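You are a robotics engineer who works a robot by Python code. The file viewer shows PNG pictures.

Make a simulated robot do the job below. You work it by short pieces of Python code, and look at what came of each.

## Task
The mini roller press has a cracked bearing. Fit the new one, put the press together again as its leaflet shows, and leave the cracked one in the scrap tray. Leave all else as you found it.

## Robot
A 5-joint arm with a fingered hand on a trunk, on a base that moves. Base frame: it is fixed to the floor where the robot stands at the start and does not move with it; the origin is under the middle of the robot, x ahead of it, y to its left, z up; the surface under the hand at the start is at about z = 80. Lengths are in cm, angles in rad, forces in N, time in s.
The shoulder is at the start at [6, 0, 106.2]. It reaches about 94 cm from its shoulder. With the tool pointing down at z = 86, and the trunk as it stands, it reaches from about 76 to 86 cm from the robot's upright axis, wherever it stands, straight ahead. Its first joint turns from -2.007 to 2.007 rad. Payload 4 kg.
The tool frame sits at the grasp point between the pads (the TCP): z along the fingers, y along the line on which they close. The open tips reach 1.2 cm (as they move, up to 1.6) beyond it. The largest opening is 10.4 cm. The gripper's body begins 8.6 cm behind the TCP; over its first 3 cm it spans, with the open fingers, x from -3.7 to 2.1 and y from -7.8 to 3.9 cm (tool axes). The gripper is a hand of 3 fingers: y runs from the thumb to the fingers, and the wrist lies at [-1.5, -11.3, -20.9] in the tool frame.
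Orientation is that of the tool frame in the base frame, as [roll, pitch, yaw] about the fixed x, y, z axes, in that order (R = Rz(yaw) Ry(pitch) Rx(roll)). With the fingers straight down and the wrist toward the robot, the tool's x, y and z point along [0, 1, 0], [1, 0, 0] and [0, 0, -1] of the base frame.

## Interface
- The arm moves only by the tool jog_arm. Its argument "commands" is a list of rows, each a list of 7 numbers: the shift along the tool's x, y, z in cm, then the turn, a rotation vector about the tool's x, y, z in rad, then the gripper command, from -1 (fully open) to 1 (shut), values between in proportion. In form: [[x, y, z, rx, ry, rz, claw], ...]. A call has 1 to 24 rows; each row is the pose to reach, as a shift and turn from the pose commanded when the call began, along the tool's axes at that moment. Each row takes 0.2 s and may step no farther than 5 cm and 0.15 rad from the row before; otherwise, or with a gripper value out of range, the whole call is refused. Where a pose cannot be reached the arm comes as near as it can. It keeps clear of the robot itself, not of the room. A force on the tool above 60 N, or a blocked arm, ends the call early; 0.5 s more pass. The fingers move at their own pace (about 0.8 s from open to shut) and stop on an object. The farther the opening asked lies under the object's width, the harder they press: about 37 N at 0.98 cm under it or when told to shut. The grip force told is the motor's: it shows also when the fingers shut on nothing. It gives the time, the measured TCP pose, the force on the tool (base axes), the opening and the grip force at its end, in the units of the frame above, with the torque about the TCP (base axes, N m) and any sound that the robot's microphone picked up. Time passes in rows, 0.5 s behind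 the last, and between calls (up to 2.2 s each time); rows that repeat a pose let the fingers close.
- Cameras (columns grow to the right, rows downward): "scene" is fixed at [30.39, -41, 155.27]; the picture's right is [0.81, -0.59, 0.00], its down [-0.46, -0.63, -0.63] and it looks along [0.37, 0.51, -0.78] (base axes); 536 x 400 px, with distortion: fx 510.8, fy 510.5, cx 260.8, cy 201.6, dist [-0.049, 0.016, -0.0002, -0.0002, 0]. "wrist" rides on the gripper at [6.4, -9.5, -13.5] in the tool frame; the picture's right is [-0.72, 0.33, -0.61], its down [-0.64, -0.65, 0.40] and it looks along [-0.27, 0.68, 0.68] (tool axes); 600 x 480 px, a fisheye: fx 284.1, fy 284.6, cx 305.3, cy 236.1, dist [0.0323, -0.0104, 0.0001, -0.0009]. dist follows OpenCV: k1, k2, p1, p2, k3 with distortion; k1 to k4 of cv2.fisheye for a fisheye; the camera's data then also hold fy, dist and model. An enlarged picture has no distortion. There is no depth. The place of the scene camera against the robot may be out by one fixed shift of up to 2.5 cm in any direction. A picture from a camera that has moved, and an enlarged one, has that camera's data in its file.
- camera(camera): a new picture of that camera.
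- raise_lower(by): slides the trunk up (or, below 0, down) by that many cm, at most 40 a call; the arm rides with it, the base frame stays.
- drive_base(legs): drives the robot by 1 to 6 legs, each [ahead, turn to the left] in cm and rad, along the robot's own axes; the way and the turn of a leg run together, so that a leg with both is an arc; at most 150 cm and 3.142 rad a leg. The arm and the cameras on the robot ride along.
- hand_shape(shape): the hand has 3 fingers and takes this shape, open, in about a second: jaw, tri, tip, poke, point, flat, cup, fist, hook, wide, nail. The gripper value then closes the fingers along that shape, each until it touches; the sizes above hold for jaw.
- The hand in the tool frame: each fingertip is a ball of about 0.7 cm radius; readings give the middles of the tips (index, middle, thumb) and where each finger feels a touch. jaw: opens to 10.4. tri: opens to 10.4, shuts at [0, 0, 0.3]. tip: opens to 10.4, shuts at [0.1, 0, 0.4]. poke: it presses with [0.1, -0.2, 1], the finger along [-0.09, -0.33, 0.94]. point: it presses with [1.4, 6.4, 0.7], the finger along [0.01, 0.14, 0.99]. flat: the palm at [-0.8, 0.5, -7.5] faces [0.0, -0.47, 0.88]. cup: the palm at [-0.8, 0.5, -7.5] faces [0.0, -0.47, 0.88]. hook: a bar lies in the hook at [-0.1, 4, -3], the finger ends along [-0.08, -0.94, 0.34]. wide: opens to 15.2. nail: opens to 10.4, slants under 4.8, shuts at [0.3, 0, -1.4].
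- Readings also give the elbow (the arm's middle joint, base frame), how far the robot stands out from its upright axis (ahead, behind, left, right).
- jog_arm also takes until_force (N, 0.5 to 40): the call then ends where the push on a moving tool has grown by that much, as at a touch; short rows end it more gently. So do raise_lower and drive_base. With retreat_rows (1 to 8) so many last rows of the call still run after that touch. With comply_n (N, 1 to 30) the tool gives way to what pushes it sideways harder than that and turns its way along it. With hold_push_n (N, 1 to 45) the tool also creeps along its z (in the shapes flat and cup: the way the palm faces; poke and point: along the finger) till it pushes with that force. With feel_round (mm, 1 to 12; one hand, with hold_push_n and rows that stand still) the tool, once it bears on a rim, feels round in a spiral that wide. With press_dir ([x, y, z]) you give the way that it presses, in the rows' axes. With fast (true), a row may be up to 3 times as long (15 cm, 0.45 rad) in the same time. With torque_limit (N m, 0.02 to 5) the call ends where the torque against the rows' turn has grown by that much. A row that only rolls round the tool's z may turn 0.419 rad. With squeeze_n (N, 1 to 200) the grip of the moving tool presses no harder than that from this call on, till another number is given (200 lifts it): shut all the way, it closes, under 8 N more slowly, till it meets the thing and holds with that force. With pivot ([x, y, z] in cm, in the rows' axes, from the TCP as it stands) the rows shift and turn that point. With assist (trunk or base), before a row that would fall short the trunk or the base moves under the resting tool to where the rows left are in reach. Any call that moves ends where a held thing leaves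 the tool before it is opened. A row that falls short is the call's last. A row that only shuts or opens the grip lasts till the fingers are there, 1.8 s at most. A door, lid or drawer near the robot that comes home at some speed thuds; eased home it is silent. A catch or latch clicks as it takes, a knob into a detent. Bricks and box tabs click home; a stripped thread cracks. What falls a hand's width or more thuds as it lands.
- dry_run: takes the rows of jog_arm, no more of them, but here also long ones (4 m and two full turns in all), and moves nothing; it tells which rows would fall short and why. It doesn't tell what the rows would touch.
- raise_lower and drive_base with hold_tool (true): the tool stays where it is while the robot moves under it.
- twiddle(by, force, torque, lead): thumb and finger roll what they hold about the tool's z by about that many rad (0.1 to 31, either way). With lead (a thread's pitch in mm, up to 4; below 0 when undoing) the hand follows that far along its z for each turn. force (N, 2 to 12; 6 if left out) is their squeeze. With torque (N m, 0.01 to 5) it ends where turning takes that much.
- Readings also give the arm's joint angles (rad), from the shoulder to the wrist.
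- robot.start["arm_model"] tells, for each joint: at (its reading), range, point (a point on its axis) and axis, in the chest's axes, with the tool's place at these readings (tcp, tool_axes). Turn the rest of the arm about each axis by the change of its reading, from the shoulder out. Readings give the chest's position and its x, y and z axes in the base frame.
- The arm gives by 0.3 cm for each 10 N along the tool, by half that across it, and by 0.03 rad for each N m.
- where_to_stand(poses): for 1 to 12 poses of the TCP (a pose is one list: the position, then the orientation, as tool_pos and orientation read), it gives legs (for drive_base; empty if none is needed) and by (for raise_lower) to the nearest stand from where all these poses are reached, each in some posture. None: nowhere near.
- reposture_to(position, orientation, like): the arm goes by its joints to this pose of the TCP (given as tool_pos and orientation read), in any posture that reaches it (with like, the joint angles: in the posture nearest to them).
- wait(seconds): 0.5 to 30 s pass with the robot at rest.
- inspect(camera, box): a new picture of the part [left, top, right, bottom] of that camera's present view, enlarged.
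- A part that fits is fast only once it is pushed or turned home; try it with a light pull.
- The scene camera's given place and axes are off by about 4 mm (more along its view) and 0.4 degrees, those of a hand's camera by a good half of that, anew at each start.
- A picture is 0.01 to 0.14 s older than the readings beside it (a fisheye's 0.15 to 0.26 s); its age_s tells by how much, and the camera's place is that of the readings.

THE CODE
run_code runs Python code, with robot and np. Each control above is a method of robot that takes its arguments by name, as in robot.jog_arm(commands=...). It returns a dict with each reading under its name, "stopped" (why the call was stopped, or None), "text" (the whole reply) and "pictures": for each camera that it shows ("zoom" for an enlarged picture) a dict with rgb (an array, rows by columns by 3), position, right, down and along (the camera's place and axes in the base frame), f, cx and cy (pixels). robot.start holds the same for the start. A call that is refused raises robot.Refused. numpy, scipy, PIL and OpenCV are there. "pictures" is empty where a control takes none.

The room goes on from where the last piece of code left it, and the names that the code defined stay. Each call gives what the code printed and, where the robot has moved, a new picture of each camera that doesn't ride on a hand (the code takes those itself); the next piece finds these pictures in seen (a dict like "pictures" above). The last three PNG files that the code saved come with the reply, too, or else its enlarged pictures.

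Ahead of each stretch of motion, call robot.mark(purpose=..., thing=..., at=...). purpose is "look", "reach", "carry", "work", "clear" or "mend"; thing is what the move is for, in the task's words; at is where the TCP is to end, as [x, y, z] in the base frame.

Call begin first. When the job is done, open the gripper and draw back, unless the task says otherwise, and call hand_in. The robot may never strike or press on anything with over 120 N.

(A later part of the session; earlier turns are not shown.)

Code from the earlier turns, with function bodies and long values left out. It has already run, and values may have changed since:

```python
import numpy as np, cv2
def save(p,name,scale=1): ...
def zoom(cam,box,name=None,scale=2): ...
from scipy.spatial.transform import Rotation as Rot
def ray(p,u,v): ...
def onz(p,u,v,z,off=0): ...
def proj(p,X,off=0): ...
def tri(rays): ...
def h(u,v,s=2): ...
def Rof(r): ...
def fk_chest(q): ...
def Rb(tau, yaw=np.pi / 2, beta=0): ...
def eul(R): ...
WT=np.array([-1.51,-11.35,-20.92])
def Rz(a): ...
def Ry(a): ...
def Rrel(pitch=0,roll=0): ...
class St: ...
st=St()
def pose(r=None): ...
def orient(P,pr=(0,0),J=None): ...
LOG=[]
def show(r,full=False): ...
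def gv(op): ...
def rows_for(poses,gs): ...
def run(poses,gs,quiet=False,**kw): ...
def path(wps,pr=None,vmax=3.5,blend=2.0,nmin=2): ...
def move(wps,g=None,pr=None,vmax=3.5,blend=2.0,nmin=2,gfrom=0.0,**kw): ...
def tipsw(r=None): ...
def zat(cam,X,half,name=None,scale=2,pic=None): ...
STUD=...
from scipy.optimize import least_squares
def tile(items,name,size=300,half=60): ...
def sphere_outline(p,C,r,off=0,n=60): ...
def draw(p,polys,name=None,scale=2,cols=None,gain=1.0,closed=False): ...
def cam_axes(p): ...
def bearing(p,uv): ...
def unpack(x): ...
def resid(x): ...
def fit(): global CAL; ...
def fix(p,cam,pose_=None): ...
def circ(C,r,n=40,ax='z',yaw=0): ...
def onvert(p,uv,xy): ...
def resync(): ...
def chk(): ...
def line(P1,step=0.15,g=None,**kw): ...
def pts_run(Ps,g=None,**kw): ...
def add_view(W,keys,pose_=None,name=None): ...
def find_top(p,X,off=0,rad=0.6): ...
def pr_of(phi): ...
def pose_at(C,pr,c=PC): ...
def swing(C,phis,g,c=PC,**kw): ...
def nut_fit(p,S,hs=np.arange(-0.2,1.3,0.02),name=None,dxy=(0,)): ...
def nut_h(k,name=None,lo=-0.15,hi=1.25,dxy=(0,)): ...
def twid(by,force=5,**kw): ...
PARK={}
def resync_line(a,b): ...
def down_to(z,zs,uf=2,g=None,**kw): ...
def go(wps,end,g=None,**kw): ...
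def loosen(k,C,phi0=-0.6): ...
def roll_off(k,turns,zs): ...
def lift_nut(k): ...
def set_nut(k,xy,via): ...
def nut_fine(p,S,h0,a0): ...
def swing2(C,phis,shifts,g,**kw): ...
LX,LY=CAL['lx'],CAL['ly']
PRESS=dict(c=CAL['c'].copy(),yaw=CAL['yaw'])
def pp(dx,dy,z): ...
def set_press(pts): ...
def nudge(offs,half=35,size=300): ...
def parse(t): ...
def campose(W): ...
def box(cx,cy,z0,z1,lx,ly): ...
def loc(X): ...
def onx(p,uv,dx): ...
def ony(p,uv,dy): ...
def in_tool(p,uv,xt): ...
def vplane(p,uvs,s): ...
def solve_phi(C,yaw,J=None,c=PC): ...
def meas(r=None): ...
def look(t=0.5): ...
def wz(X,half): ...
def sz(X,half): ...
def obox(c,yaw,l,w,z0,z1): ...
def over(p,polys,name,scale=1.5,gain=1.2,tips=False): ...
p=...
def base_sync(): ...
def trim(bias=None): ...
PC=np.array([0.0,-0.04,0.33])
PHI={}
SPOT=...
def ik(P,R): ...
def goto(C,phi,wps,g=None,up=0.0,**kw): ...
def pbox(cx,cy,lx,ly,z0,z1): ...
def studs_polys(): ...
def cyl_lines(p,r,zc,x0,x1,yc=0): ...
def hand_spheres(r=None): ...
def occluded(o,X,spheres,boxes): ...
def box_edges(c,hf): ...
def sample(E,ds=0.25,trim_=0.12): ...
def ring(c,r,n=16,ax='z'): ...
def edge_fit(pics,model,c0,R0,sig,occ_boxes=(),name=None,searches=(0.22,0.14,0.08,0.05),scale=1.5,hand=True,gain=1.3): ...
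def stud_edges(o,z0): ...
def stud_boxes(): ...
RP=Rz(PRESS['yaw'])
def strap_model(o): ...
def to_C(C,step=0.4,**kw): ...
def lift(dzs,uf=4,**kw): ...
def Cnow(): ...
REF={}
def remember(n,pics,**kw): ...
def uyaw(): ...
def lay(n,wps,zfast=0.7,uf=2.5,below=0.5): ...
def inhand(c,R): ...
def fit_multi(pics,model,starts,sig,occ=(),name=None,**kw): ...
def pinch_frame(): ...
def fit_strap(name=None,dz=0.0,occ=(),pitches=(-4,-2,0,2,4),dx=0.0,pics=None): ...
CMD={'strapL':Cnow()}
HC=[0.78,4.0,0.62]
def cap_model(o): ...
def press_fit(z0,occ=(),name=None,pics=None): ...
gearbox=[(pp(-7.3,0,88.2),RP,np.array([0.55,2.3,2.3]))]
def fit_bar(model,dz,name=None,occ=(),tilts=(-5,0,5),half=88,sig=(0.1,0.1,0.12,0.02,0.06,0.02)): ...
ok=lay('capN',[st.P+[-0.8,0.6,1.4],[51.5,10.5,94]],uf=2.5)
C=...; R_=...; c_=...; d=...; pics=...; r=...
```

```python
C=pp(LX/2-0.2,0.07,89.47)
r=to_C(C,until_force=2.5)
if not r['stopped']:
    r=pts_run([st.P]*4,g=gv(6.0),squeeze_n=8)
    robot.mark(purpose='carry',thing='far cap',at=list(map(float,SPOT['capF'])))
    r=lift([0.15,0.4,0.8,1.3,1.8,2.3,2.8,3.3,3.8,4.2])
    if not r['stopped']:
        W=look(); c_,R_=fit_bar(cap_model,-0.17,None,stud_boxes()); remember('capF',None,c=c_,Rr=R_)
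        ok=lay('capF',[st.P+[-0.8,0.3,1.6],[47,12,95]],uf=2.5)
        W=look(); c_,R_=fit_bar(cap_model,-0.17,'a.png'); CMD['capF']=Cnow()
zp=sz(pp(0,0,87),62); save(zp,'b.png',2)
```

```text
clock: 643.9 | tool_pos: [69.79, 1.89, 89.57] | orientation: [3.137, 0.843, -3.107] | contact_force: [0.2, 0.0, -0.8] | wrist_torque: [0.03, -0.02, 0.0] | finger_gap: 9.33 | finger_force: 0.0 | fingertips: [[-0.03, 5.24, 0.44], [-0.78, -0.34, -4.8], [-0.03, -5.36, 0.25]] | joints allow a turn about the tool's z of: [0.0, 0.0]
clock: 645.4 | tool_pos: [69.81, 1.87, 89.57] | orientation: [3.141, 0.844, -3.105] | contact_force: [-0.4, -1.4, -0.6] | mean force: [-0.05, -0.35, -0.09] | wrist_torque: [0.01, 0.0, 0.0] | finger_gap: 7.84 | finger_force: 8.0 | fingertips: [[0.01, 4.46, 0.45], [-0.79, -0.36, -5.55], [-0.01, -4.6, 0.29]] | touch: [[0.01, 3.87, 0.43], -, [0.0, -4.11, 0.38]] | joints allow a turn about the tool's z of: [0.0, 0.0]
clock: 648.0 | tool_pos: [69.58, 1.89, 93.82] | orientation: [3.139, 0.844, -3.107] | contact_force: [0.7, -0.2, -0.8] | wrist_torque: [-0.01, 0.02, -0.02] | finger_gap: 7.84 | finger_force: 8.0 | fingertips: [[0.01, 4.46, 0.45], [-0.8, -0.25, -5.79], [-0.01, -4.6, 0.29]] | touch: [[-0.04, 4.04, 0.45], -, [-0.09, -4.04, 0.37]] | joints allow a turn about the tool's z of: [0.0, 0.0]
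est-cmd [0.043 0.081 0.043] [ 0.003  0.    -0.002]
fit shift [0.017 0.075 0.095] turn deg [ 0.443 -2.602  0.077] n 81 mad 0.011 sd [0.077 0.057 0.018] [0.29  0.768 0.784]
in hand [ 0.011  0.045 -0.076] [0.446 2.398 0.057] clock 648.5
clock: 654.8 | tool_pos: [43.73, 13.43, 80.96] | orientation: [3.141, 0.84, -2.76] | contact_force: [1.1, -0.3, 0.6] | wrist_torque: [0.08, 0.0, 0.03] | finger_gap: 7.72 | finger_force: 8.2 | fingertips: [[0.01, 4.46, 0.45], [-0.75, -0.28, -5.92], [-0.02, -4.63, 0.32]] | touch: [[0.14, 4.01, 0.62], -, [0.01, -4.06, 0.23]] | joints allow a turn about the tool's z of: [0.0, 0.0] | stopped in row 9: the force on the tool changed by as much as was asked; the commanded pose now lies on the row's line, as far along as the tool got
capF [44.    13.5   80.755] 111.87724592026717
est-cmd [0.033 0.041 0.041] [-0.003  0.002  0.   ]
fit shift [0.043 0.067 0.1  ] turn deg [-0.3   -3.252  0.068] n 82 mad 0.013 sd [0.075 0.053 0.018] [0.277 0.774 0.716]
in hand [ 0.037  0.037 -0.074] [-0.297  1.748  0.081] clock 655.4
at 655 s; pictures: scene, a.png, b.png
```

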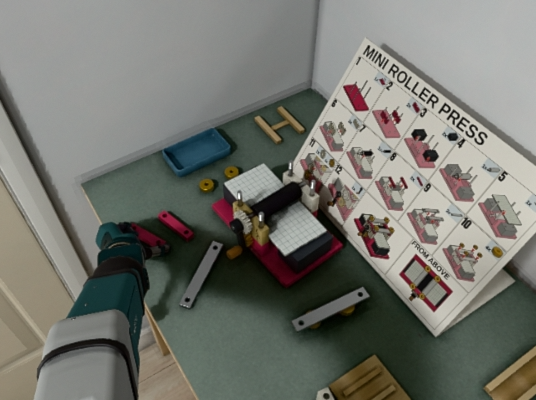

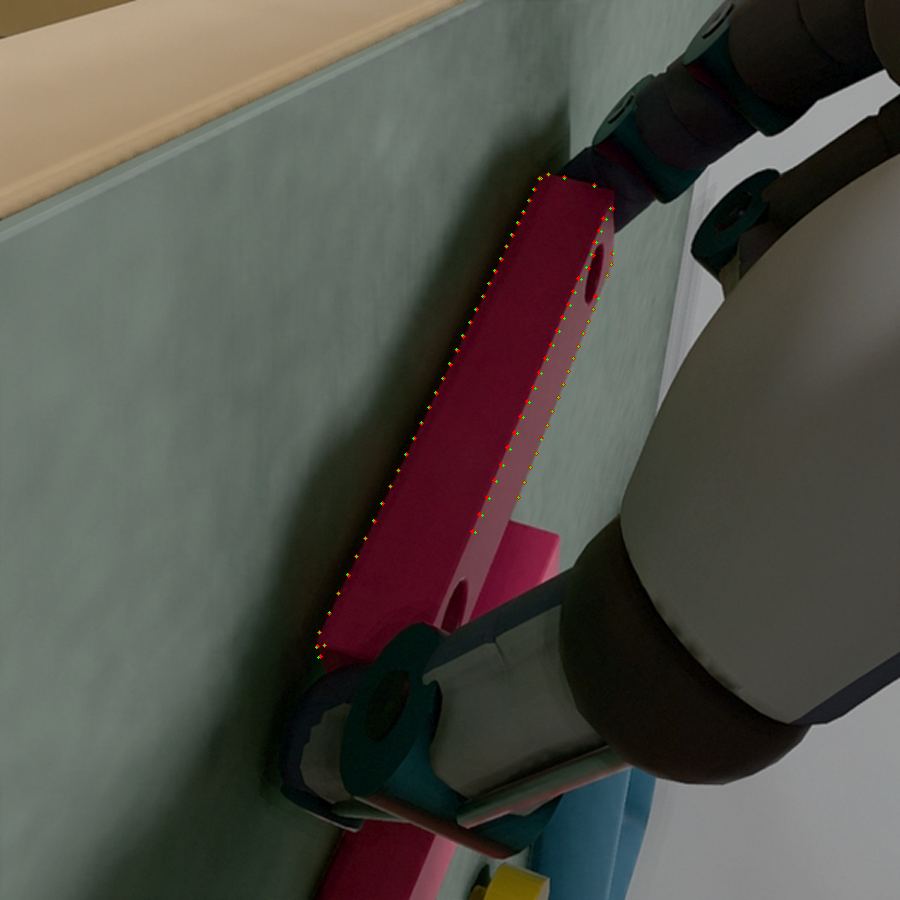

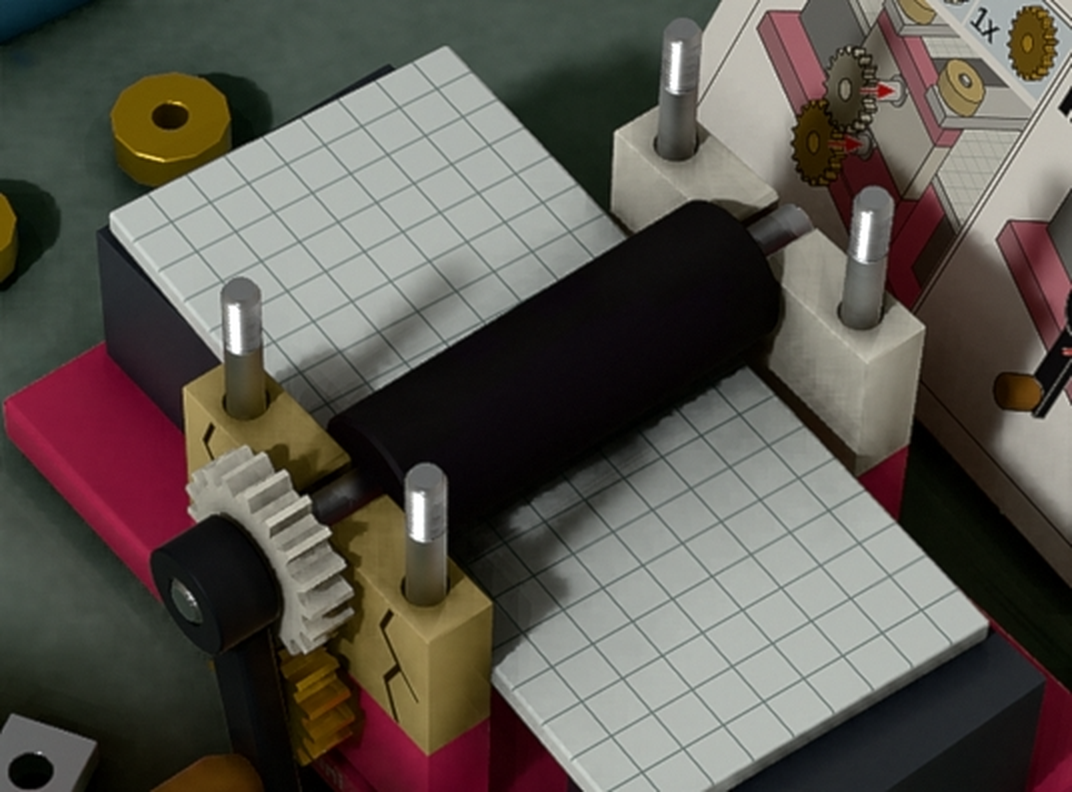

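```python
import inspect
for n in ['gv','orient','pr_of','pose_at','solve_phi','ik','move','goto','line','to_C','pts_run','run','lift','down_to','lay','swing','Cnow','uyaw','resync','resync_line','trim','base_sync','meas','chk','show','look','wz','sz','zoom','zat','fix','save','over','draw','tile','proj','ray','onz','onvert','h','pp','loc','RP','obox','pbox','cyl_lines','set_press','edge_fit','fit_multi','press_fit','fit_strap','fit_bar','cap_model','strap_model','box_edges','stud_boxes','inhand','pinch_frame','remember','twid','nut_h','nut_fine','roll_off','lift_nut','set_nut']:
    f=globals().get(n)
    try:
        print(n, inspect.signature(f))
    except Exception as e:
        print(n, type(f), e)
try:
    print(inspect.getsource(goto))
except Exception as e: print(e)
print(st.P, st.pr, st.g, st.J, Cnow(), SPOT, PARK, CMD, PHI)
```

```text
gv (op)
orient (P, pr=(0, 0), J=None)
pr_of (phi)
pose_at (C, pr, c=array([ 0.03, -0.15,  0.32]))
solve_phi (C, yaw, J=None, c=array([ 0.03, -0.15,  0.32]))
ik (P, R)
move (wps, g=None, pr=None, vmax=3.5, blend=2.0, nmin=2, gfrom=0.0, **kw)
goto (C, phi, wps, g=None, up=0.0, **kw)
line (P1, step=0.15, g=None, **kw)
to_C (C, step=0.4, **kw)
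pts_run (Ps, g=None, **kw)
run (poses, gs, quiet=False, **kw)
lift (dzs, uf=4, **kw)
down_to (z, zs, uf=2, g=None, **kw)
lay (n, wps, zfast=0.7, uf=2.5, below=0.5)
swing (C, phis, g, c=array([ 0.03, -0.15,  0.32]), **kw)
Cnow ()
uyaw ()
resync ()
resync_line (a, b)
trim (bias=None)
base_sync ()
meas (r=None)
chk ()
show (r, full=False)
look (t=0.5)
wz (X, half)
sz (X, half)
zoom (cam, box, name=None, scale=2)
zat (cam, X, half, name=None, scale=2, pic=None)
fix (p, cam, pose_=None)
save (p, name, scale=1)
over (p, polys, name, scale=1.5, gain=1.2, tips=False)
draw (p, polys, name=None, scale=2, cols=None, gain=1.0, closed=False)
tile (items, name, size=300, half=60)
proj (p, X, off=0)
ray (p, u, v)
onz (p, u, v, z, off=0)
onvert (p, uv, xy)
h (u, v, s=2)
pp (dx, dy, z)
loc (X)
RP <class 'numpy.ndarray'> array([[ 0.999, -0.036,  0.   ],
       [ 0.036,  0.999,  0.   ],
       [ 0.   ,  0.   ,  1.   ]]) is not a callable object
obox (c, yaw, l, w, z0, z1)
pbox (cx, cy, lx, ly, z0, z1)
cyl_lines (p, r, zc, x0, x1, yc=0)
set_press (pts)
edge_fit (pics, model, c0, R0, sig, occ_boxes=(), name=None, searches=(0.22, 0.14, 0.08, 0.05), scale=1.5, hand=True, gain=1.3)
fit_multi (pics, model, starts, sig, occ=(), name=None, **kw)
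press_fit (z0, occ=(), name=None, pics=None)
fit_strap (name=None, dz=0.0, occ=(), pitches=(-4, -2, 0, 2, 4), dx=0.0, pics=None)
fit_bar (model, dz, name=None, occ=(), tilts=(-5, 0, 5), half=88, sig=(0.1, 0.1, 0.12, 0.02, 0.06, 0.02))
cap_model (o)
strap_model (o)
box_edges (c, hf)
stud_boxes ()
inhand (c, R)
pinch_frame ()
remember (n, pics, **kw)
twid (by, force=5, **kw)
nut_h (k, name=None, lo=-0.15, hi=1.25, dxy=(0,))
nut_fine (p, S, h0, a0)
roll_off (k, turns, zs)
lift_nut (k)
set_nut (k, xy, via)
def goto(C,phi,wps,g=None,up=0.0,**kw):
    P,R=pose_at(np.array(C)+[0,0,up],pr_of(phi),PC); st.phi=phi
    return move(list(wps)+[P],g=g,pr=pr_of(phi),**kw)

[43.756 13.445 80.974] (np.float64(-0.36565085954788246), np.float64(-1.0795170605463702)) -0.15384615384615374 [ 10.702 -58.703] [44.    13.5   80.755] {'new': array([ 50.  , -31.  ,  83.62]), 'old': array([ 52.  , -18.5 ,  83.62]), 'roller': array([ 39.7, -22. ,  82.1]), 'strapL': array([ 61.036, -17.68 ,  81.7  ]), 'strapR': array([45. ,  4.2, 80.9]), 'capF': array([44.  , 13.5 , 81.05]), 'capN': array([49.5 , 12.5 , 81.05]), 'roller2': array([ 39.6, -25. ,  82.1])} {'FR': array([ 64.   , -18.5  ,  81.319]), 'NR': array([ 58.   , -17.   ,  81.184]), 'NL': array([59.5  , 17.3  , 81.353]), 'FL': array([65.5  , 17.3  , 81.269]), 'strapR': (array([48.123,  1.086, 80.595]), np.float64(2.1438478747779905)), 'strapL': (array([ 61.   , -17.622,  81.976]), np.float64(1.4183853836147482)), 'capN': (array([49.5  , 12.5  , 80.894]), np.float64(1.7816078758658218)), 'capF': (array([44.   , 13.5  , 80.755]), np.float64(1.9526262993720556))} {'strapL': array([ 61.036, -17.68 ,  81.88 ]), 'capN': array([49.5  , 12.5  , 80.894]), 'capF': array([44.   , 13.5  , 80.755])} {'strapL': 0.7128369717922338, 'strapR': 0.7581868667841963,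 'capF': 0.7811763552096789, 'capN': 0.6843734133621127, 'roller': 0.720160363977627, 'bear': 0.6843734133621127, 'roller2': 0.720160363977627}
at 655 s; pictures: none, as the robot has not moved
```

```python
for xl in (-1.7,-1.0):
    C=pp(xl,0,88.2); phi,P,R,wr,tilt,wz_=solve_phi(C,np.pi/2+PRESS['yaw'],c=PC)
    print(np.degrees(phi),P,wr,tilt,wz_); print(RP.T@R); print(ik(P,R))
print(st.last['text'])
```

```text
41.26214942852323 [62.524  1.55  88.448] 62.53807623759839 41.39831277100744 105.13908638575633
[[-0.75   0.     0.661]
 [-0.     1.    -0.   ]
 [-0.661 -0.    -0.75 ]]
(array([-0.549,  1.008,  1.134,  0.072, -0.971]), np.float64(0.0014894401337814606), array([ 30.092, -34.929, 121.141]))
41.614095484293905 [63.22   1.575 88.445] 62.8781693324048 42.03063980965781 104.995480143511
[[-0.743  0.     0.67 ]
 [-0.     1.    -0.   ]
 [-0.67  -0.    -0.743]]
(array([-0.543,  1.022,  1.111,  0.074, -0.981]), np.float64(0.0013566101321813612), array([ 30.366, -34.893, 120.719]))
clock: 655.4
tool_pos: [43.74, 13.42, 80.97]
orientation: [-3.14, 0.84, -2.758]
contact_force: [0.8, 0.1, 1.9]
mean force: [0.24, -0.05, 1.5]
wrist_torque: [0.01, 0.0, -0.03]
finger_gap: 7.82
finger_force: 7.9
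shape: tip
fingertips: [[0.01, 4.46, 0.45], [-0.75, -0.28, -5.92], [-0.02, -4.63, 0.32]]
touch: [[-0.01, 4.15, 0.52], -, [0.0, -4.26, 0.39]]
joint angles: [-0.834, 1.131, 0.0, 1.182, 0.0, -0.18, -1.079]
elbow: [23.3, -28.77, 116.83]
trunk travel left (down, up): [-57.5, 41.5]
robot x, y, heading: [5.46, -60.94, 0.34]
stands out: [62.7, 28.6, 62.7, 32.6]
chest position: [5.18, -60.72, 106.14]
chest axes: [[0.9436, 0.3311, 0.0001], [-0.3311, 0.9436, -0.0001], [-0.0001, 0.0001, 1.0]]
at 655 s; pictures: none, as the robot has not moved
```

```python
def solve_y(C,yaw,rho,c=None,pr0=(-0.1,-0.7)):
    """wrist angles that put the closing line at this yaw, finger side lower by rho"""
    c=PC if c is None else c
    yd=np.array([np.cos(yaw)*np.cos(rho),np.sin(yaw)*np.cos(rho),-np.sin(rho)])
    s=least_squares(lambda x:pose_at(C,tuple(x),c)[1][:,1]-yd,pr0); pr=tuple(float(a) for a in s.x)
    return (pr,)+pose_at(C,pr,c)
for rho in (0,8,10,12,15):
    for x0 in (0.,):
        C=pp(x0,0,88.2); pr,P,R=solve_y(C,np.pi/2+PRESS['yaw'],np.radians(rho))
        print(rho,pr,'wrist r',np.linalg.norm((P+R@WT)[:2]-st.J),ik(P,R)[:2],'NL',R.T@(STUD['NL']-P),'NR',R.T@(STUD['NR']-P))
robot.mark(purpose='clear',thing='far red cap',at=[44,13.5,88])
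r=pts_run([st.P]*2,g=gv(9.3),quiet=True)
P=st.P.copy()
r=pts_run([P+[0,0,dz] for dz in (0.4,1.2,2.5,4.5,7)])
print(ik(st.P,st.R))
```

```text
0 (-0.3005984210730691, -0.9967456079002975) wrist r 63.36730791420673 (array([-0.534,  1.042,  1.078,  0.076, -0.996]), np.float64(0.0011648407937186634)) NL [ 1.381  2.88  -6.459] NR [ 1.381 -2.96  -6.459]
8 (-0.10317676933253386, -0.9828176476609112) wrist r 66.98214182511016 (array([-0.534,  1.147,  0.781,  0.466, -0.982]), np.float64(0.002900875052095058)) NL [ 2.107  2.291 -6.501] NR [ 2.572 -3.493 -5.834]
10 (-0.05148264368021584, -0.9751171112283822) wrist r 68.03197105092781 (array([-0.533,  1.2  ,  0.658,  0.587, -0.975]), np.float64(0.003203046130654896)) NL [ 2.329  2.136 -6.48 ] NR [ 2.877 -3.616 -5.626]
12 (0.0008454915517429909, -0.9658298873838411) wrist r 69.13303001722694 (array([-0.533,  1.286,  0.473,  0.739, -0.965]), np.float64(0.0036684899618288466)) NL [ 2.564  1.979 -6.444] NR [ 3.177 -3.734 -5.396]
15 (0.08016175464535726, -0.9490725142310094) wrist r 70.86863427870398 (array([-0.532,  1.409,  0.215,  0.934, -0.95 ]), np.float64(0.5873851110620514)) NL [ 2.934  1.738 -6.36 ] NR [ 3.616 -3.904 -5.011]
clock: 658.3 | tool_pos: [43.81, 13.31, 88.07] | orientation: [-3.14, 0.84, -2.758] | contact_force: [-0.5, 0.3, 0.1] | wrist_torque: [-0.02, 0.01, -0.01] | finger_gap: 9.59 | finger_force: 7.8 | fingertips: [[-0.06, 4.69, 0.63], [-0.91, -0.2, -5.94], [-0.01, -4.79, 0.5]] | touch: [[0.23, 3.95, -0.42], -, [0.23, -4.09, -0.34]] | joints allow a turn about the tool's z of: [0.0, 0.0]
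(array([-0.834,  0.996,  1.226, -0.091, -1.079]), np.float64(0.0024912730939732845), array([ 22.547, -30.606, 121.513]))
at 658 s; pictures: scene
```

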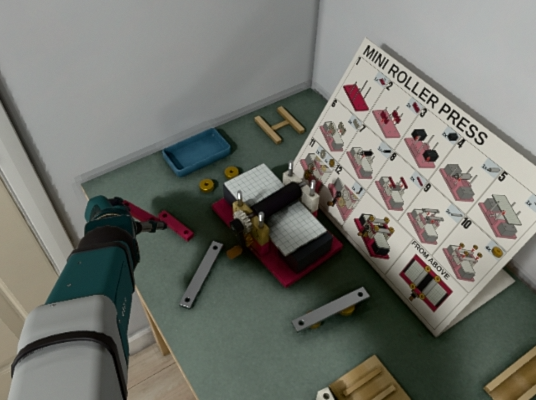

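```python
print(LOG[-2]); print(LOG[-1])
W=robot.camera(camera='wrist')['pictures']['wrist']; save(W,'w.png',1.5)
zoom('scene',[70,170,210,270],'s.png',1.5)
```

```text
clock: 656.9
tool_pos: [43.74, 13.43, 80.95]
orientation: [-3.14, 0.84, -2.758]
contact_force: [-0.4, 0.8, 1.3]
mean force: [0.13, 0.08, 0.58]
wrist_torque: [0.0, 0.01, -0.01]
finger_gap: 9.59
finger_force: 8.2
shape: tip
fingertips: [[0.01, 4.82, 0.53], [-0.94, -0.43, -4.81], [-0.02, -5.11, 0.43]]
touch: [[0.26, 4.1, -0.1], -, [0.18, -4.31, -0.28]]
joint angles: [-0.834, 1.131, 0.0, 1.18, 0.0, -0.178, -1.079]
elbow: [23.3, -28.77, 116.83]
joints allow a turn about the tool's z of: [0.0, 0.0]
trunk travel left (down, up): [-57.5, 41.5]
robot x, y, heading: [5.46, -60.94, 0.34]
stands out: [62.8, 28.6, 62.8, 32.6]
chest position: [5.18, -60.71, 106.14]
chest axes: [[0.9436, 0.331, 0.0], [-0.331, 0.9436, -0.0002], [0.0, 0.0002, 1.0]]
clock: 658.3
tool_pos: [43.81, 13.31, 88.07]
orientation: [-3.14, 0.84, -2.758]
contact_force: [-0.5, 0.3, 0.1]
wrist_torque: [-0.02, 0.01, -0.01]
finger_gap: 9.59
finger_force: 7.8
shape: tip
fingertips: [[-0.06, 4.69, 0.63], [-0.91, -0.2, -5.94], [-0.01, -4.79, 0.5]]
touch: [[0.23, 3.95, -0.42], -, [0.23, -4.09, -0.34]]
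joint angles: [-0.834, 0.993, 0.0, 1.229, 0.0, -0.087, -1.079]
elbow: [22.38, -30.51, 121.66]
joints allow a turn about the tool's z of: [0.0, 0.0]
trunk travel left (down, up): [-57.5, 41.5]
robot x, y, heading: [5.46, -60.94, 0.34]
stands out: [62.7, 28.6, 62.7, 32.6]
chest position: [5.18, -60.71, 106.14]
chest axes: [[0.9436, 0.3311, 0.0], [-0.3311, 0.9436, -0.0002], [-0.0001, 0.0002, 1.0]]
at 658 s; pictures: w.png, s.png
```

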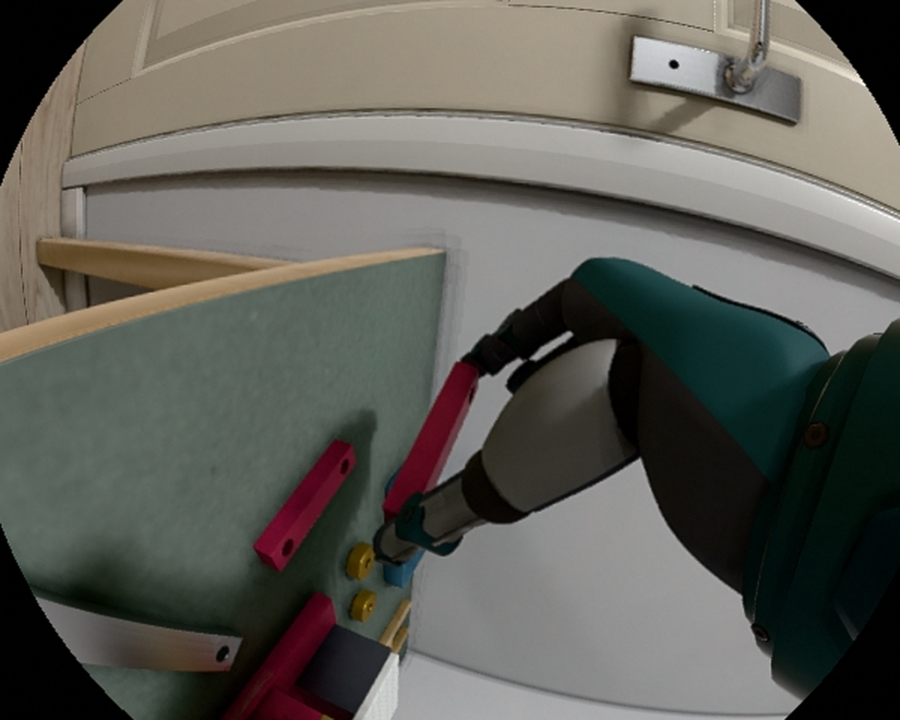

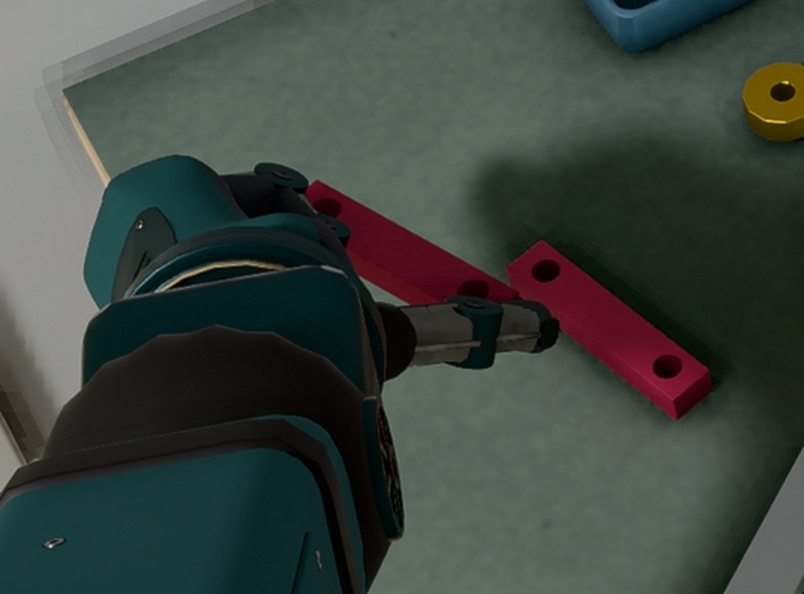

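```python
robot.mark(purpose='mend',thing='far red cap',at=[43.8,13.4,81])
P=st.P.copy()
r=pts_run([P+[0,0,-dz] for dz in (0.8,2.2,3.8,5.2,6.0)],quiet=True)
if not r['stopped']:
    r=down_to(80.95,81.5,uf=2.5)
    print(st.P)
    robot.mark(purpose='clear',thing='far red cap',at=[43.8,13.4,88])
    r=pts_run([st.P]*3,g=-1.0)
else: show(r)
W=robot.camera(camera='wrist')['pictures']['wrist']; zat('wrist',Cnow(),110,'w.png',1.5,pic=W)
```

```text
clock: 661.3 | tool_pos: [43.7, 13.43, 81.0] | orientation: [3.14, 0.846, -2.761] | contact_force: [-0.5, -0.8, 1.2] | wrist_torque: [-0.06, 0.01, -0.02] | finger_gap: 9.52 | finger_force: 7.8 | fingertips: [[0.04, 4.49, 0.62], [-0.91, -0.2, -5.94], [-0.03, -4.91, 0.37]] | touch: [[0.07, 3.83, -0.29], -, [0.18, -4.25, -0.3]] | joints allow a turn about the tool's z of: [0.0, 0.0]
[43.756 13.445 80.95 ]
clock: 666.8 | tool_pos: [43.72, 13.43, 80.96] | orientation: [3.14, 0.846, -2.761] | contact_force: [0.4, -0.3, 0.9] | mean force: [-0.02, 0.07, 0.41] | wrist_torque: [-0.03, -0.04, -0.02] | finger_gap: 9.25 | finger_force: 0.0 | fingertips: [[-0.04, 4.86, 0.59], [-0.91, -0.2, -5.94], [-0.01, -5.42, 0.31]] | joints allow a turn about the tool's z of: [0.0, 0.0]
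at 667 s; pictures: scene, w.png
```

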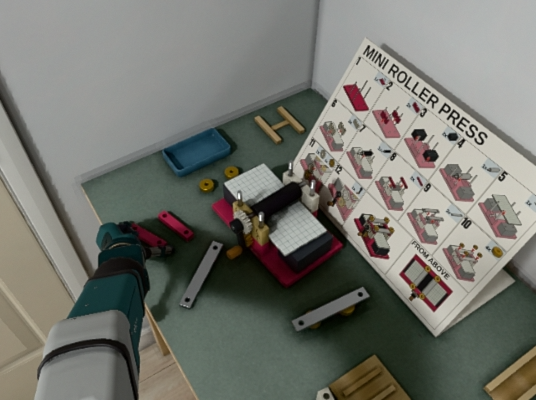

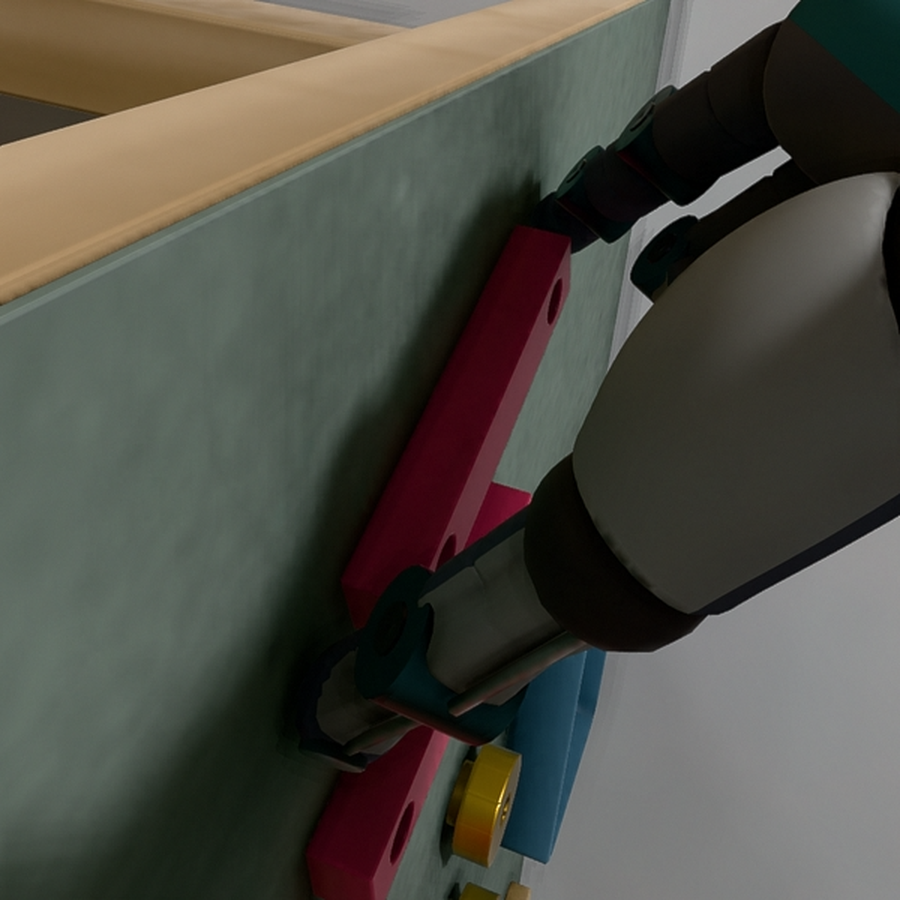

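```python
r=robot.wait(seconds=0.5); show(r)
for t in LOG[-16:]:
    print([l for l in t.split('\n') if l.startswith(('clock','tool_pos','finger_gap','finger_force','fingertips','touch'))])
```

```text
clock: 669.6 | tool_pos: [43.72, 13.43, 80.96] | orientation: [3.14, 0.846, -2.761] | contact_force: [0.6, -0.5, 0.2] | mean force: [0.03, 0.07, 0.07] | wrist_torque: [-0.01, -0.01, -0.01] | finger_gap: 9.25 | finger_force: 0.0 | fingertips: [[-0.04, 4.86, 0.59], [-0.91, -0.2, -5.94], [-0.01, -5.42, 0.31]]
['clock: 631.3', 'tool_pos: [58.55, 1.48, 93.97]', 'finger_gap: 7.81', 'finger_force: 7.6', 'fingertips: [[-0.02, 4.45, 0.5], [-0.77, -0.25, -5.88], [-0.04, -4.47, 0.22]]', 'touch: [[0.04, 4.07, 0.29], -, [0.02, -3.99, 0.34]]']
['clock: 634.5', 'tool_pos: [49.31, 12.52, 82.23]', 'finger_gap: 7.58', 'finger_force: 7.9', 'fingertips: [[0.07, 4.54, 0.44], [-0.77, -0.25, -5.88], [-0.11, -4.44, 0.34]]', 'touch: [[-0.02, 3.99, 0.42], -, [-0.09, -3.97, 0.32]]']
['clock: 636.7', 'tool_pos: [49.36, 12.54, 81.13]', 'finger_gap: 7.75', 'finger_force: 8.2', 'fingertips: [[0.08, 4.5, 0.37], [-0.77, -0.25, -5.88], [-0.11, -4.44, 0.34]]', 'touch: [[0.0, 4.09, 0.4], -, [-0.15, -3.9, 0.33]]']
['clock: 638.4', 'tool_pos: [49.33, 12.56, 81.15]', 'finger_gap: 9.33', 'finger_force: 0.1', 'fingertips: [[-0.03, 5.24, 0.44], [-0.78, -0.34, -4.8], [-0.03, -5.36, 0.25]]']
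['clock: 641.7', 'tool_pos: [69.85, 1.82, 91.84]', 'finger_gap: 9.33', 'finger_force: 0.0', 'fingertips: [[-0.03, 5.24, 0.44], [-0.78, -0.34, -4.8], [-0.03, -5.36, 0.25]]']
['clock: 643.9', 'tool_pos: [69.79, 1.89, 89.57]', 'finger_gap: 9.33', 'finger_force: 0.0', 'fingertips: [[-0.03, 5.24, 0.44], [-0.78, -0.34, -4.8], [-0.03, -5.36, 0.25]]']
['clock: 645.4', 'tool_pos: [69.81, 1.87, 89.57]', 'finger_gap: 7.84', 'finger_force: 8.0', 'fingertips: [[0.01, 4.46, 0.45], [-0.79, -0.36, -5.55], [-0.01, -4.6, 0.29]]', 'touch: [[0.01, 3.87, 0.43], -, [0.0, -4.11, 0.38]]']
['clock: 648.0', 'tool_pos: [69.58, 1.89, 93.82]', 'finger_gap: 7.84', 'finger_force: 8.0', 'fingertips: [[0.01, 4.46, 0.45], [-0.8, -0.25, -5.79], [-0.01, -4.6, 0.29]]', 'touch: [[-0.04, 4.04, 0.45], -, [-0.09, -4.04, 0.37]]']
['clock: 652.5', 'tool_pos: [43.88, 13.55, 82.15]', 'finger_gap: 7.84', 'finger_force: 8.3', 'fingertips: [[0.01, 4.46, 0.45], [-0.8, -0.25, -5.79], [0.04, -4.55, 0.48]]', 'touch: [[-0.06, 4.0, 0.35], -, [-0.02, -3.98, 0.38]]']
['clock: 654.8', 'tool_pos: [43.73, 13.43, 80.96]', 'finger_gap: 7.72', 'finger_force: 8.2', 'fingertips: [[0.01, 4.46, 0.45], [-0.75, -0.28, -5.92], [-0.02, -4.63, 0.32]]', 'touch: [[0.14, 4.01, 0.62], -, [0.01, -4.06, 0.23]]']
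['clock: 656.9', 'tool_pos: [43.74, 13.43, 80.95]', 'finger_gap: 9.59', 'finger_force: 8.2', 'fingertips: [[0.01, 4.82, 0.53], [-0.94, -0.43, -4.81], [-0.02, -5.11, 0.43]]', 'touch: [[0.26, 4.1, -0.1], -, [0.18, -4.31, -0.28]]']
['clock: 658.3', 'tool_pos: [43.81, 13.31, 88.07]', 'finger_gap: 9.59', 'finger_force: 7.8', 'fingertips: [[-0.06, 4.69, 0.63], [-0.91, -0.2, -5.94], [-0.01, -4.79, 0.5]]', 'touch: [[0.23, 3.95, -0.42], -, [0.23, -4.09, -0.34]]']
['clock: 659.8', 'tool_pos: [43.76, 13.51, 81.9]', 'finger_gap: 9.59', 'finger_force: 8.2', 'fingertips: [[-0.06, 4.69, 0.63], [-0.91, -0.2, -5.94], [0.15, -4.9, 0.53]]', 'touch: [[0.23, 3.92, -0.4], -, [0.39, -4.1, -0.41]]']
['clock: 661.3', 'tool_pos: [43.7, 13.43, 81.0]', 'finger_gap: 9.52', 'finger_force: 7.8', 'fingertips: [[0.04, 4.49, 0.62], [-0.91, -0.2, -5.94], [-0.03, -4.91, 0.37]]', 'touch: [[0.07, 3.83, -0.29], -, [0.18, -4.25, -0.3]]']
['clock: 666.8', 'tool_pos: [43.72, 13.43, 80.96]', 'finger_gap: 9.25', 'finger_force: 0.0', 'fingertips: [[-0.04, 4.86, 0.59], [-0.91, -0.2, -5.94], [-0.01, -5.42, 0.31]]']
['clock: 669.6', 'tool_pos: [43.72, 13.43, 80.96]', 'finger_gap: 9.25', 'finger_force: 0.0', 'fingertips: [[-0.04, 4.86, 0.59], [-0.91, -0.2, -5.94], [-0.01, -5.42, 0.31]]']
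at 670 s; pictures: scene
```

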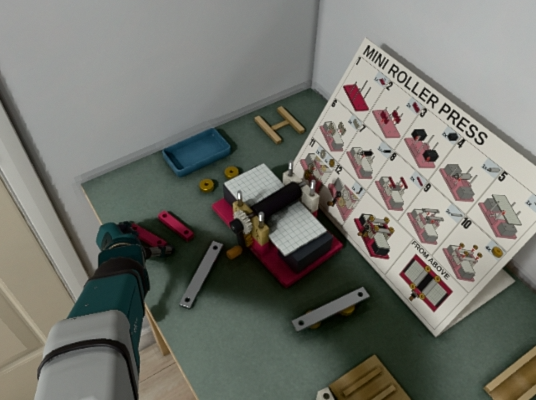

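```python
robot.mark(purpose='clear',thing='far red cap',at=[43.8,13.4,86])
P=st.P.copy()
r=pts_run([P+[0,0,dz] for dz in (0.25,0.6,1.2,2.4,4.2,6)],g=-1.0)
W=robot.camera(camera='wrist')['pictures']['wrist']; save(W,'w.png',1.3)
```

```text
clock: 671.4 | tool_pos: [43.79, 13.39, 86.96] | orientation: [3.14, 0.846, -2.761] | contact_force: [0.5, 0.3, -1.4] | wrist_torque: [-0.02, -0.03, -0.01] | finger_gap: 10.01 | finger_force: 0.0 | fingertips: [[0.1, 5.64, 0.36], [-0.95, -0.3, -4.7], [-0.01, -5.89, 0.2]] | joints allow a turn about the tool's z of: [0.0, 0.0]
at 671 s; pictures: scene, w.png
```

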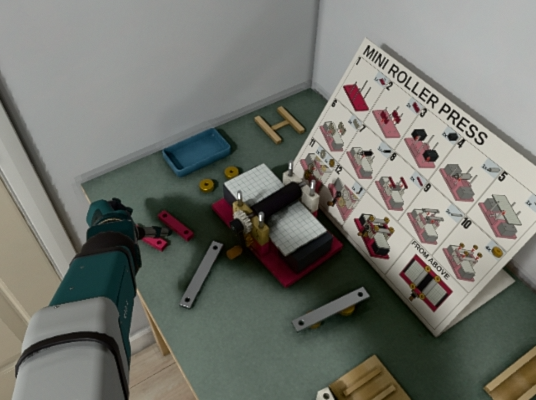

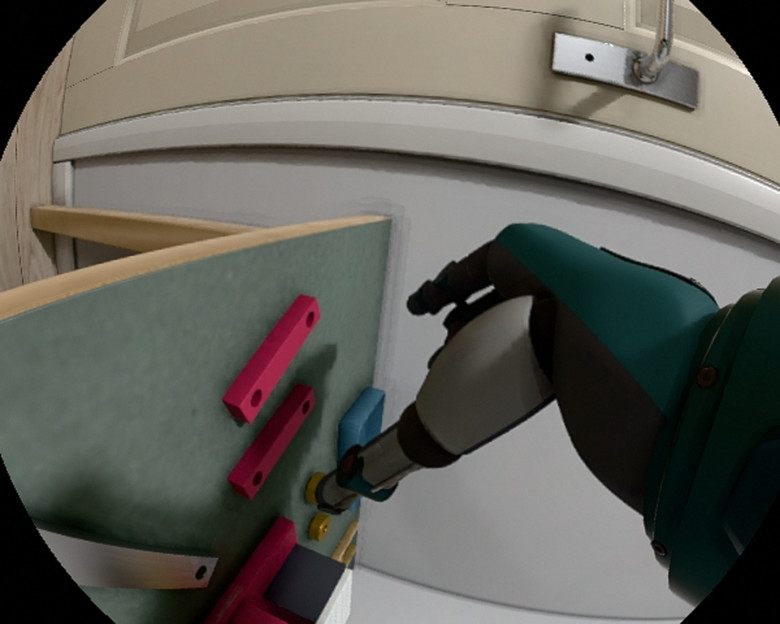

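```python
look(0)
CAPS={}
for n,u in (('capF',111.9),('capN',102.1)):
    c0=np.r_[CMD[n][:2],80.75]
    pics=[wz(c0,60)]+([sz(c0,35)] if n=='capN' else [])
    c,R=fit_multi(pics,cap_model,[(c0+Rz(np.radians(u-90))@[dx,0,0],Rz(np.radians(u-90))) for dx in (-0.5,-0.25,0,0.25,0.5)],[0.3,0.3,0.1,0.003,0.003,0.05],name=n+'.png',scale=0.9,searches=(0.35,0.25,0.15,0.08,0.05))
    CAPS[n]=(c,R); print(n,c,np.degrees(Rot.from_matrix(R).as_rotvec()))
p=sz(pp(-3,0,88),60); REF['press_open']=dict(pics=[p]); save(p,'s.png',1.6)
```

```text
est-cmd [0.03  0.028 0.055] [ 0.002 -0.001  0.001]
fit shift [ 0.067 -0.084 -0.124] turn deg [ 0.02  -0.051 -0.553] n 129 mad 0.018 sd [0.054 0.03  0.037] [0.158 0.168 0.341]
capF [44.094 13.447 80.626] [ 0.03  -0.046 21.347]
fit shift [ 0.233  0.181 -0.16 ] turn deg [ 0.092 -0.05   0.327] n 253 mad 0.011 sd [0.01  0.013 0.011] [0.13  0.163 0.153]
Traceback (most recent call last):
  File "code97", line 6, in <module>
    c,R=fit_multi(pics,cap_model,[(c0+Rz(np.radians(u-90))@[dx,0,0],Rz(np.radians(u-90))) for dx in (-0.5,-0.25,0,0.25,0.5)],[0.3,0.3,0.1,0.003,0.003,0.05],name=n+'.png',scale=0.9,searches=(0.35,0.25,0.15,0.08,0.05))
        ~~~~~~~~~^^^^^^^^^^^^^^^^^^^^^^^^^^^^^^^^^^^^^^^^^^^^^^^^^^^^^^^^^^^^^^^^^^^^^^^^^^^^^^^^^^^^^^^^^^^^^^^^^^^^^^^^^^^^^^^^^^^^^^^^^^^^^^^^^^^^^^^^^^^^^^^^^^^^^^^^^^^^^^^^^^^^^^^^^^^^^^^^^^^^^^^^^^^^^^^^^^^^^^^
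  File "code80", line 10, in fit_multi
    return edge_fit(pics,model,best[1],best[2],sig,occ,name=name,**kw)
  File "code74", line 77, in edge_fit
    Image.fromarray(np.hstack(ims)).save(name)
                    ~~~~~~~~~^^^^^
ValueError: all the input array dimensions except for the concatenation axis must match exactly, but along dimension 0, the array at index 0 has size 540 and the array at index 1 has size 356
at 671 s; pictures: capF.png
```

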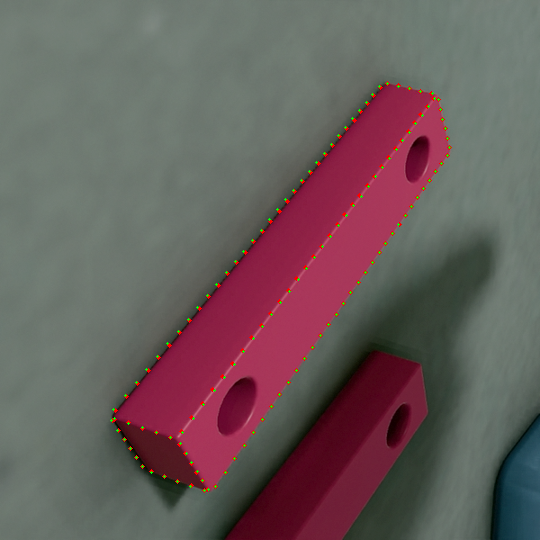

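```python
src=inspect.getsource(edge_fit).replace("Image.fromarray(np.hstack(ims)).save(name)","Hm=max(i.shape[0] for i in ims); Image.fromarray(np.hstack([np.pad(i,((0,Hm-i.shape[0]),(0,0),(0,0))) for i in ims])).save(name)")
exec(src)
for n,u in (('capN',102.1),):
    c0=np.r_[CMD[n][:2],80.65]
    pics=[wz(c0,60),sz(c0,35)]
    c,R=fit_multi(pics,cap_model,[(c0+Rz(np.radians(u-90))@[dx,0,0],Rz(np.radians(u-90))) for dx in (-0.5,-0.25,0,0.25,0.5)],[0.3,0.3,0.1,0.003,0.003,0.05],name=n+'.png',scale=0.9,searches=(0.35,0.25,0.15,0.08,0.05))
    CAPS[n]=(c,R); print(n,c,np.degrees(Rot.from_matrix(R).as_rotvec()))
p=sz(pp(-3,0,88),60); REF['press_open']=dict(pics=[p]); save(p,'s.png',1.8)
```

```text
fit shift [ 0.236  0.184 -0.065] turn deg [ 0.103 -0.05   0.335] n 253 mad 0.011 sd [0.01  0.013 0.011] [0.129 0.163 0.153]
capN [49.692 12.729 80.585] [ 0.108 -0.039 12.435]
at 671 s; pictures: capN.png, s.png
```

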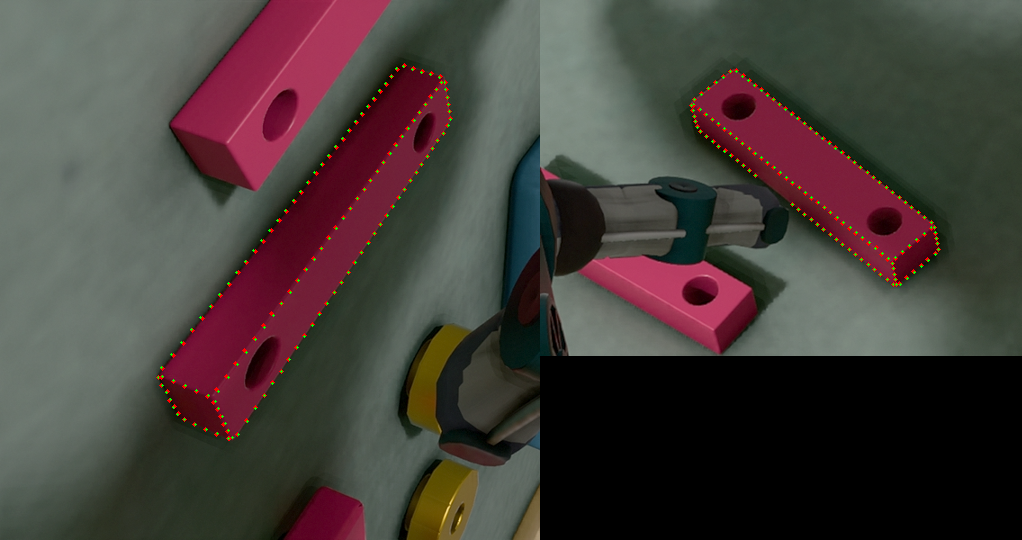

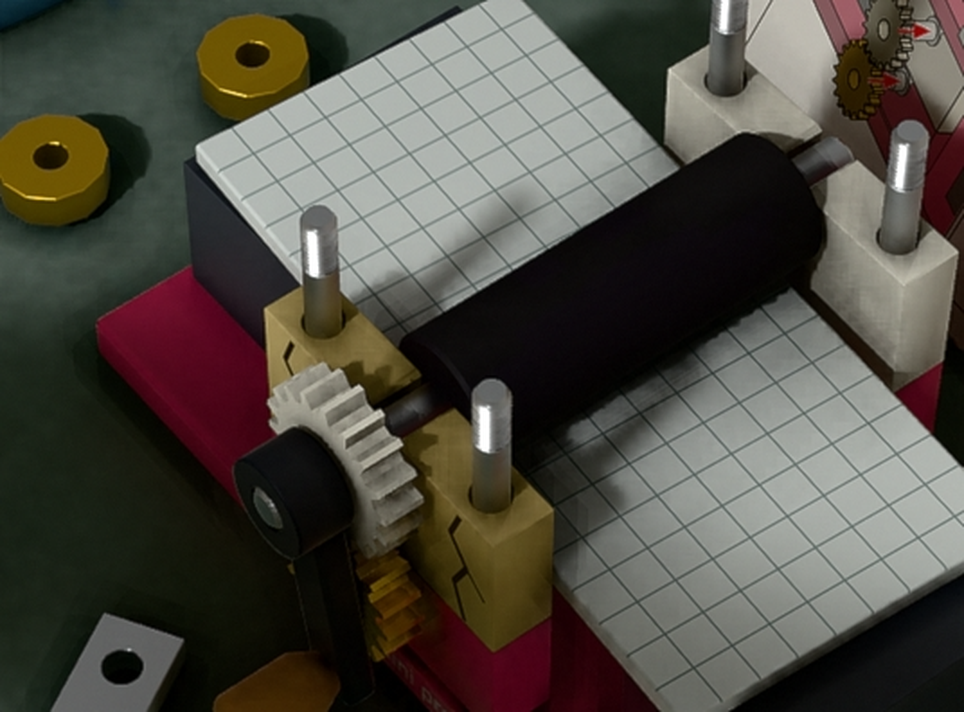

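```python
PCJ=np.array([-0.05,-0.04,0.4]); PCT=PC.copy()
RHO=np.radians(10); YAWP=np.pi/2+PRESS['yaw']
OFFB=np.array([-0.17,0.04,-0.05])
CR=pp(0.15,0.04,88.15)
prR,PR_,RR_=solve_y(CR,YAWP,RHO,PCJ)
robot.mark(purpose='reach',thing='upper roller',at=list(PR_))
r=robot.hand_shape(shape='jaw'); st.last=r; st.g=-1.0
Ph=PR_+[0,0,4.0]
r=move([[46,11.5,94],[57,4.5,97],Ph+[0,0,2.5],Ph],g=gv(5.0),pr=prR,blend=3,vmax=3.2)
W=look(); save(W,'w.png',1.5)
```

```text
clock: 675.3 | tool_pos: [64.41, 1.89, 92.41] | orientation: [-2.931, 0.557, -2.993] | contact_force: [-0.4, 0.9, -0.5] | wrist_torque: [-0.02, 0.01, -0.04] | finger_gap: 5.0 | finger_force: 0.0 | fingertips: [[0.57, 3.19, 0.38], [-1.07, 3.13, 0.42], [0.09, -3.31, 0.32]] | joints allow a turn about the tool's z of: [0.0, 0.0]
est-cmd [0.095 0.084 0.071] [-0.002  0.002  0.   ]
at 676 s; pictures: scene, w.png
```

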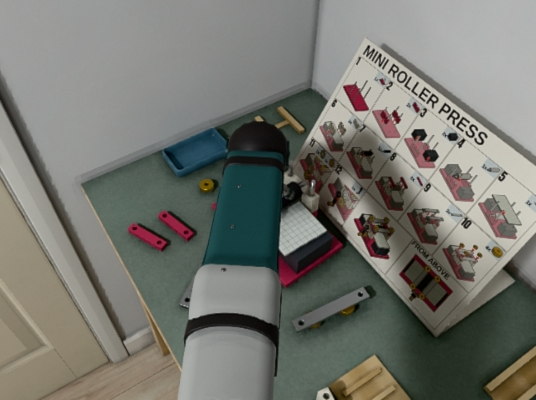

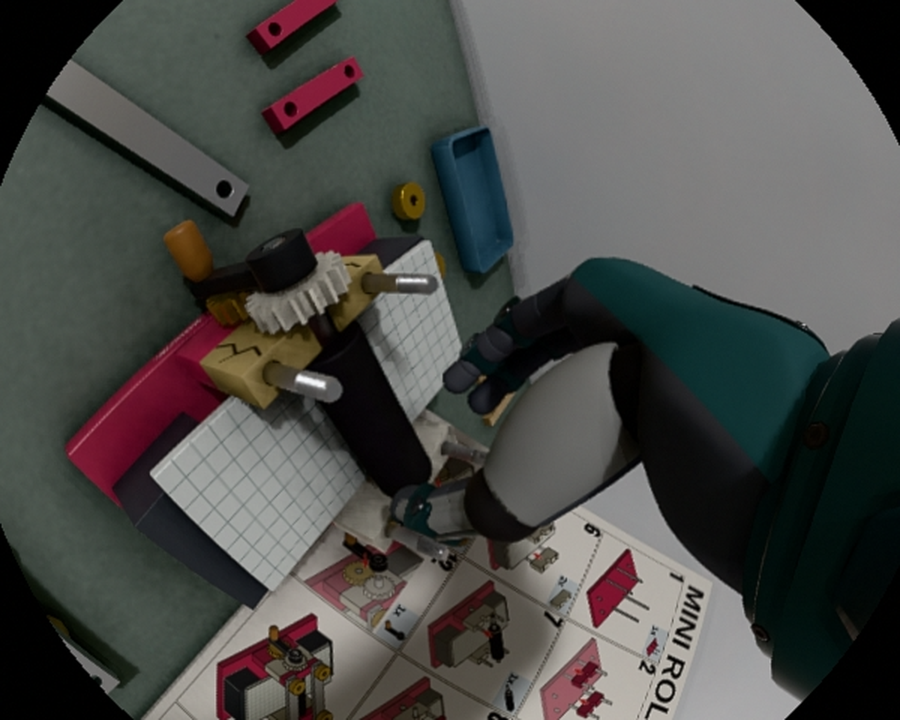

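```python
d,pics=press_fit(88.9,name='a.png')
print(d)
p=wz(pp(-2.5,0,88.2),110)
L=cyl_lines(p,1.65,88.2,-4.6,4.6)+cyl_lines(p,2.3,88.2,-7.8,-6.8)[2:]+pbox(-LX/2,0,1.56,8,84.9,88.75)
over(p,[l+d for l in L],'b.png',scale=1.6,gain=1.8,tips=True)
ps=REF['press_open']['pics'][0]
L=cyl_lines(ps,1.65,88.2,-4.6,4.6)+cyl_lines(ps,2.3,88.2,-7.8,-6.8)[2:]+pbox(-LX/2,0,1.56,8,84.9,88.75)
over(ps,L,'c.png',scale=1.8,gain=1.8);
```

```text
fit shift [-0.062  0.147  0.045] turn deg [0.001 0.02  0.019] n 96 mad 0.010 sd [0.021 0.017 0.03 ] [0.11  0.103 0.073]
press offset in command frame [-0.161  0.067 -0.026]
[-0.068  0.144  0.045]
at 676 s; pictures: a.png, b.png, c.png
```

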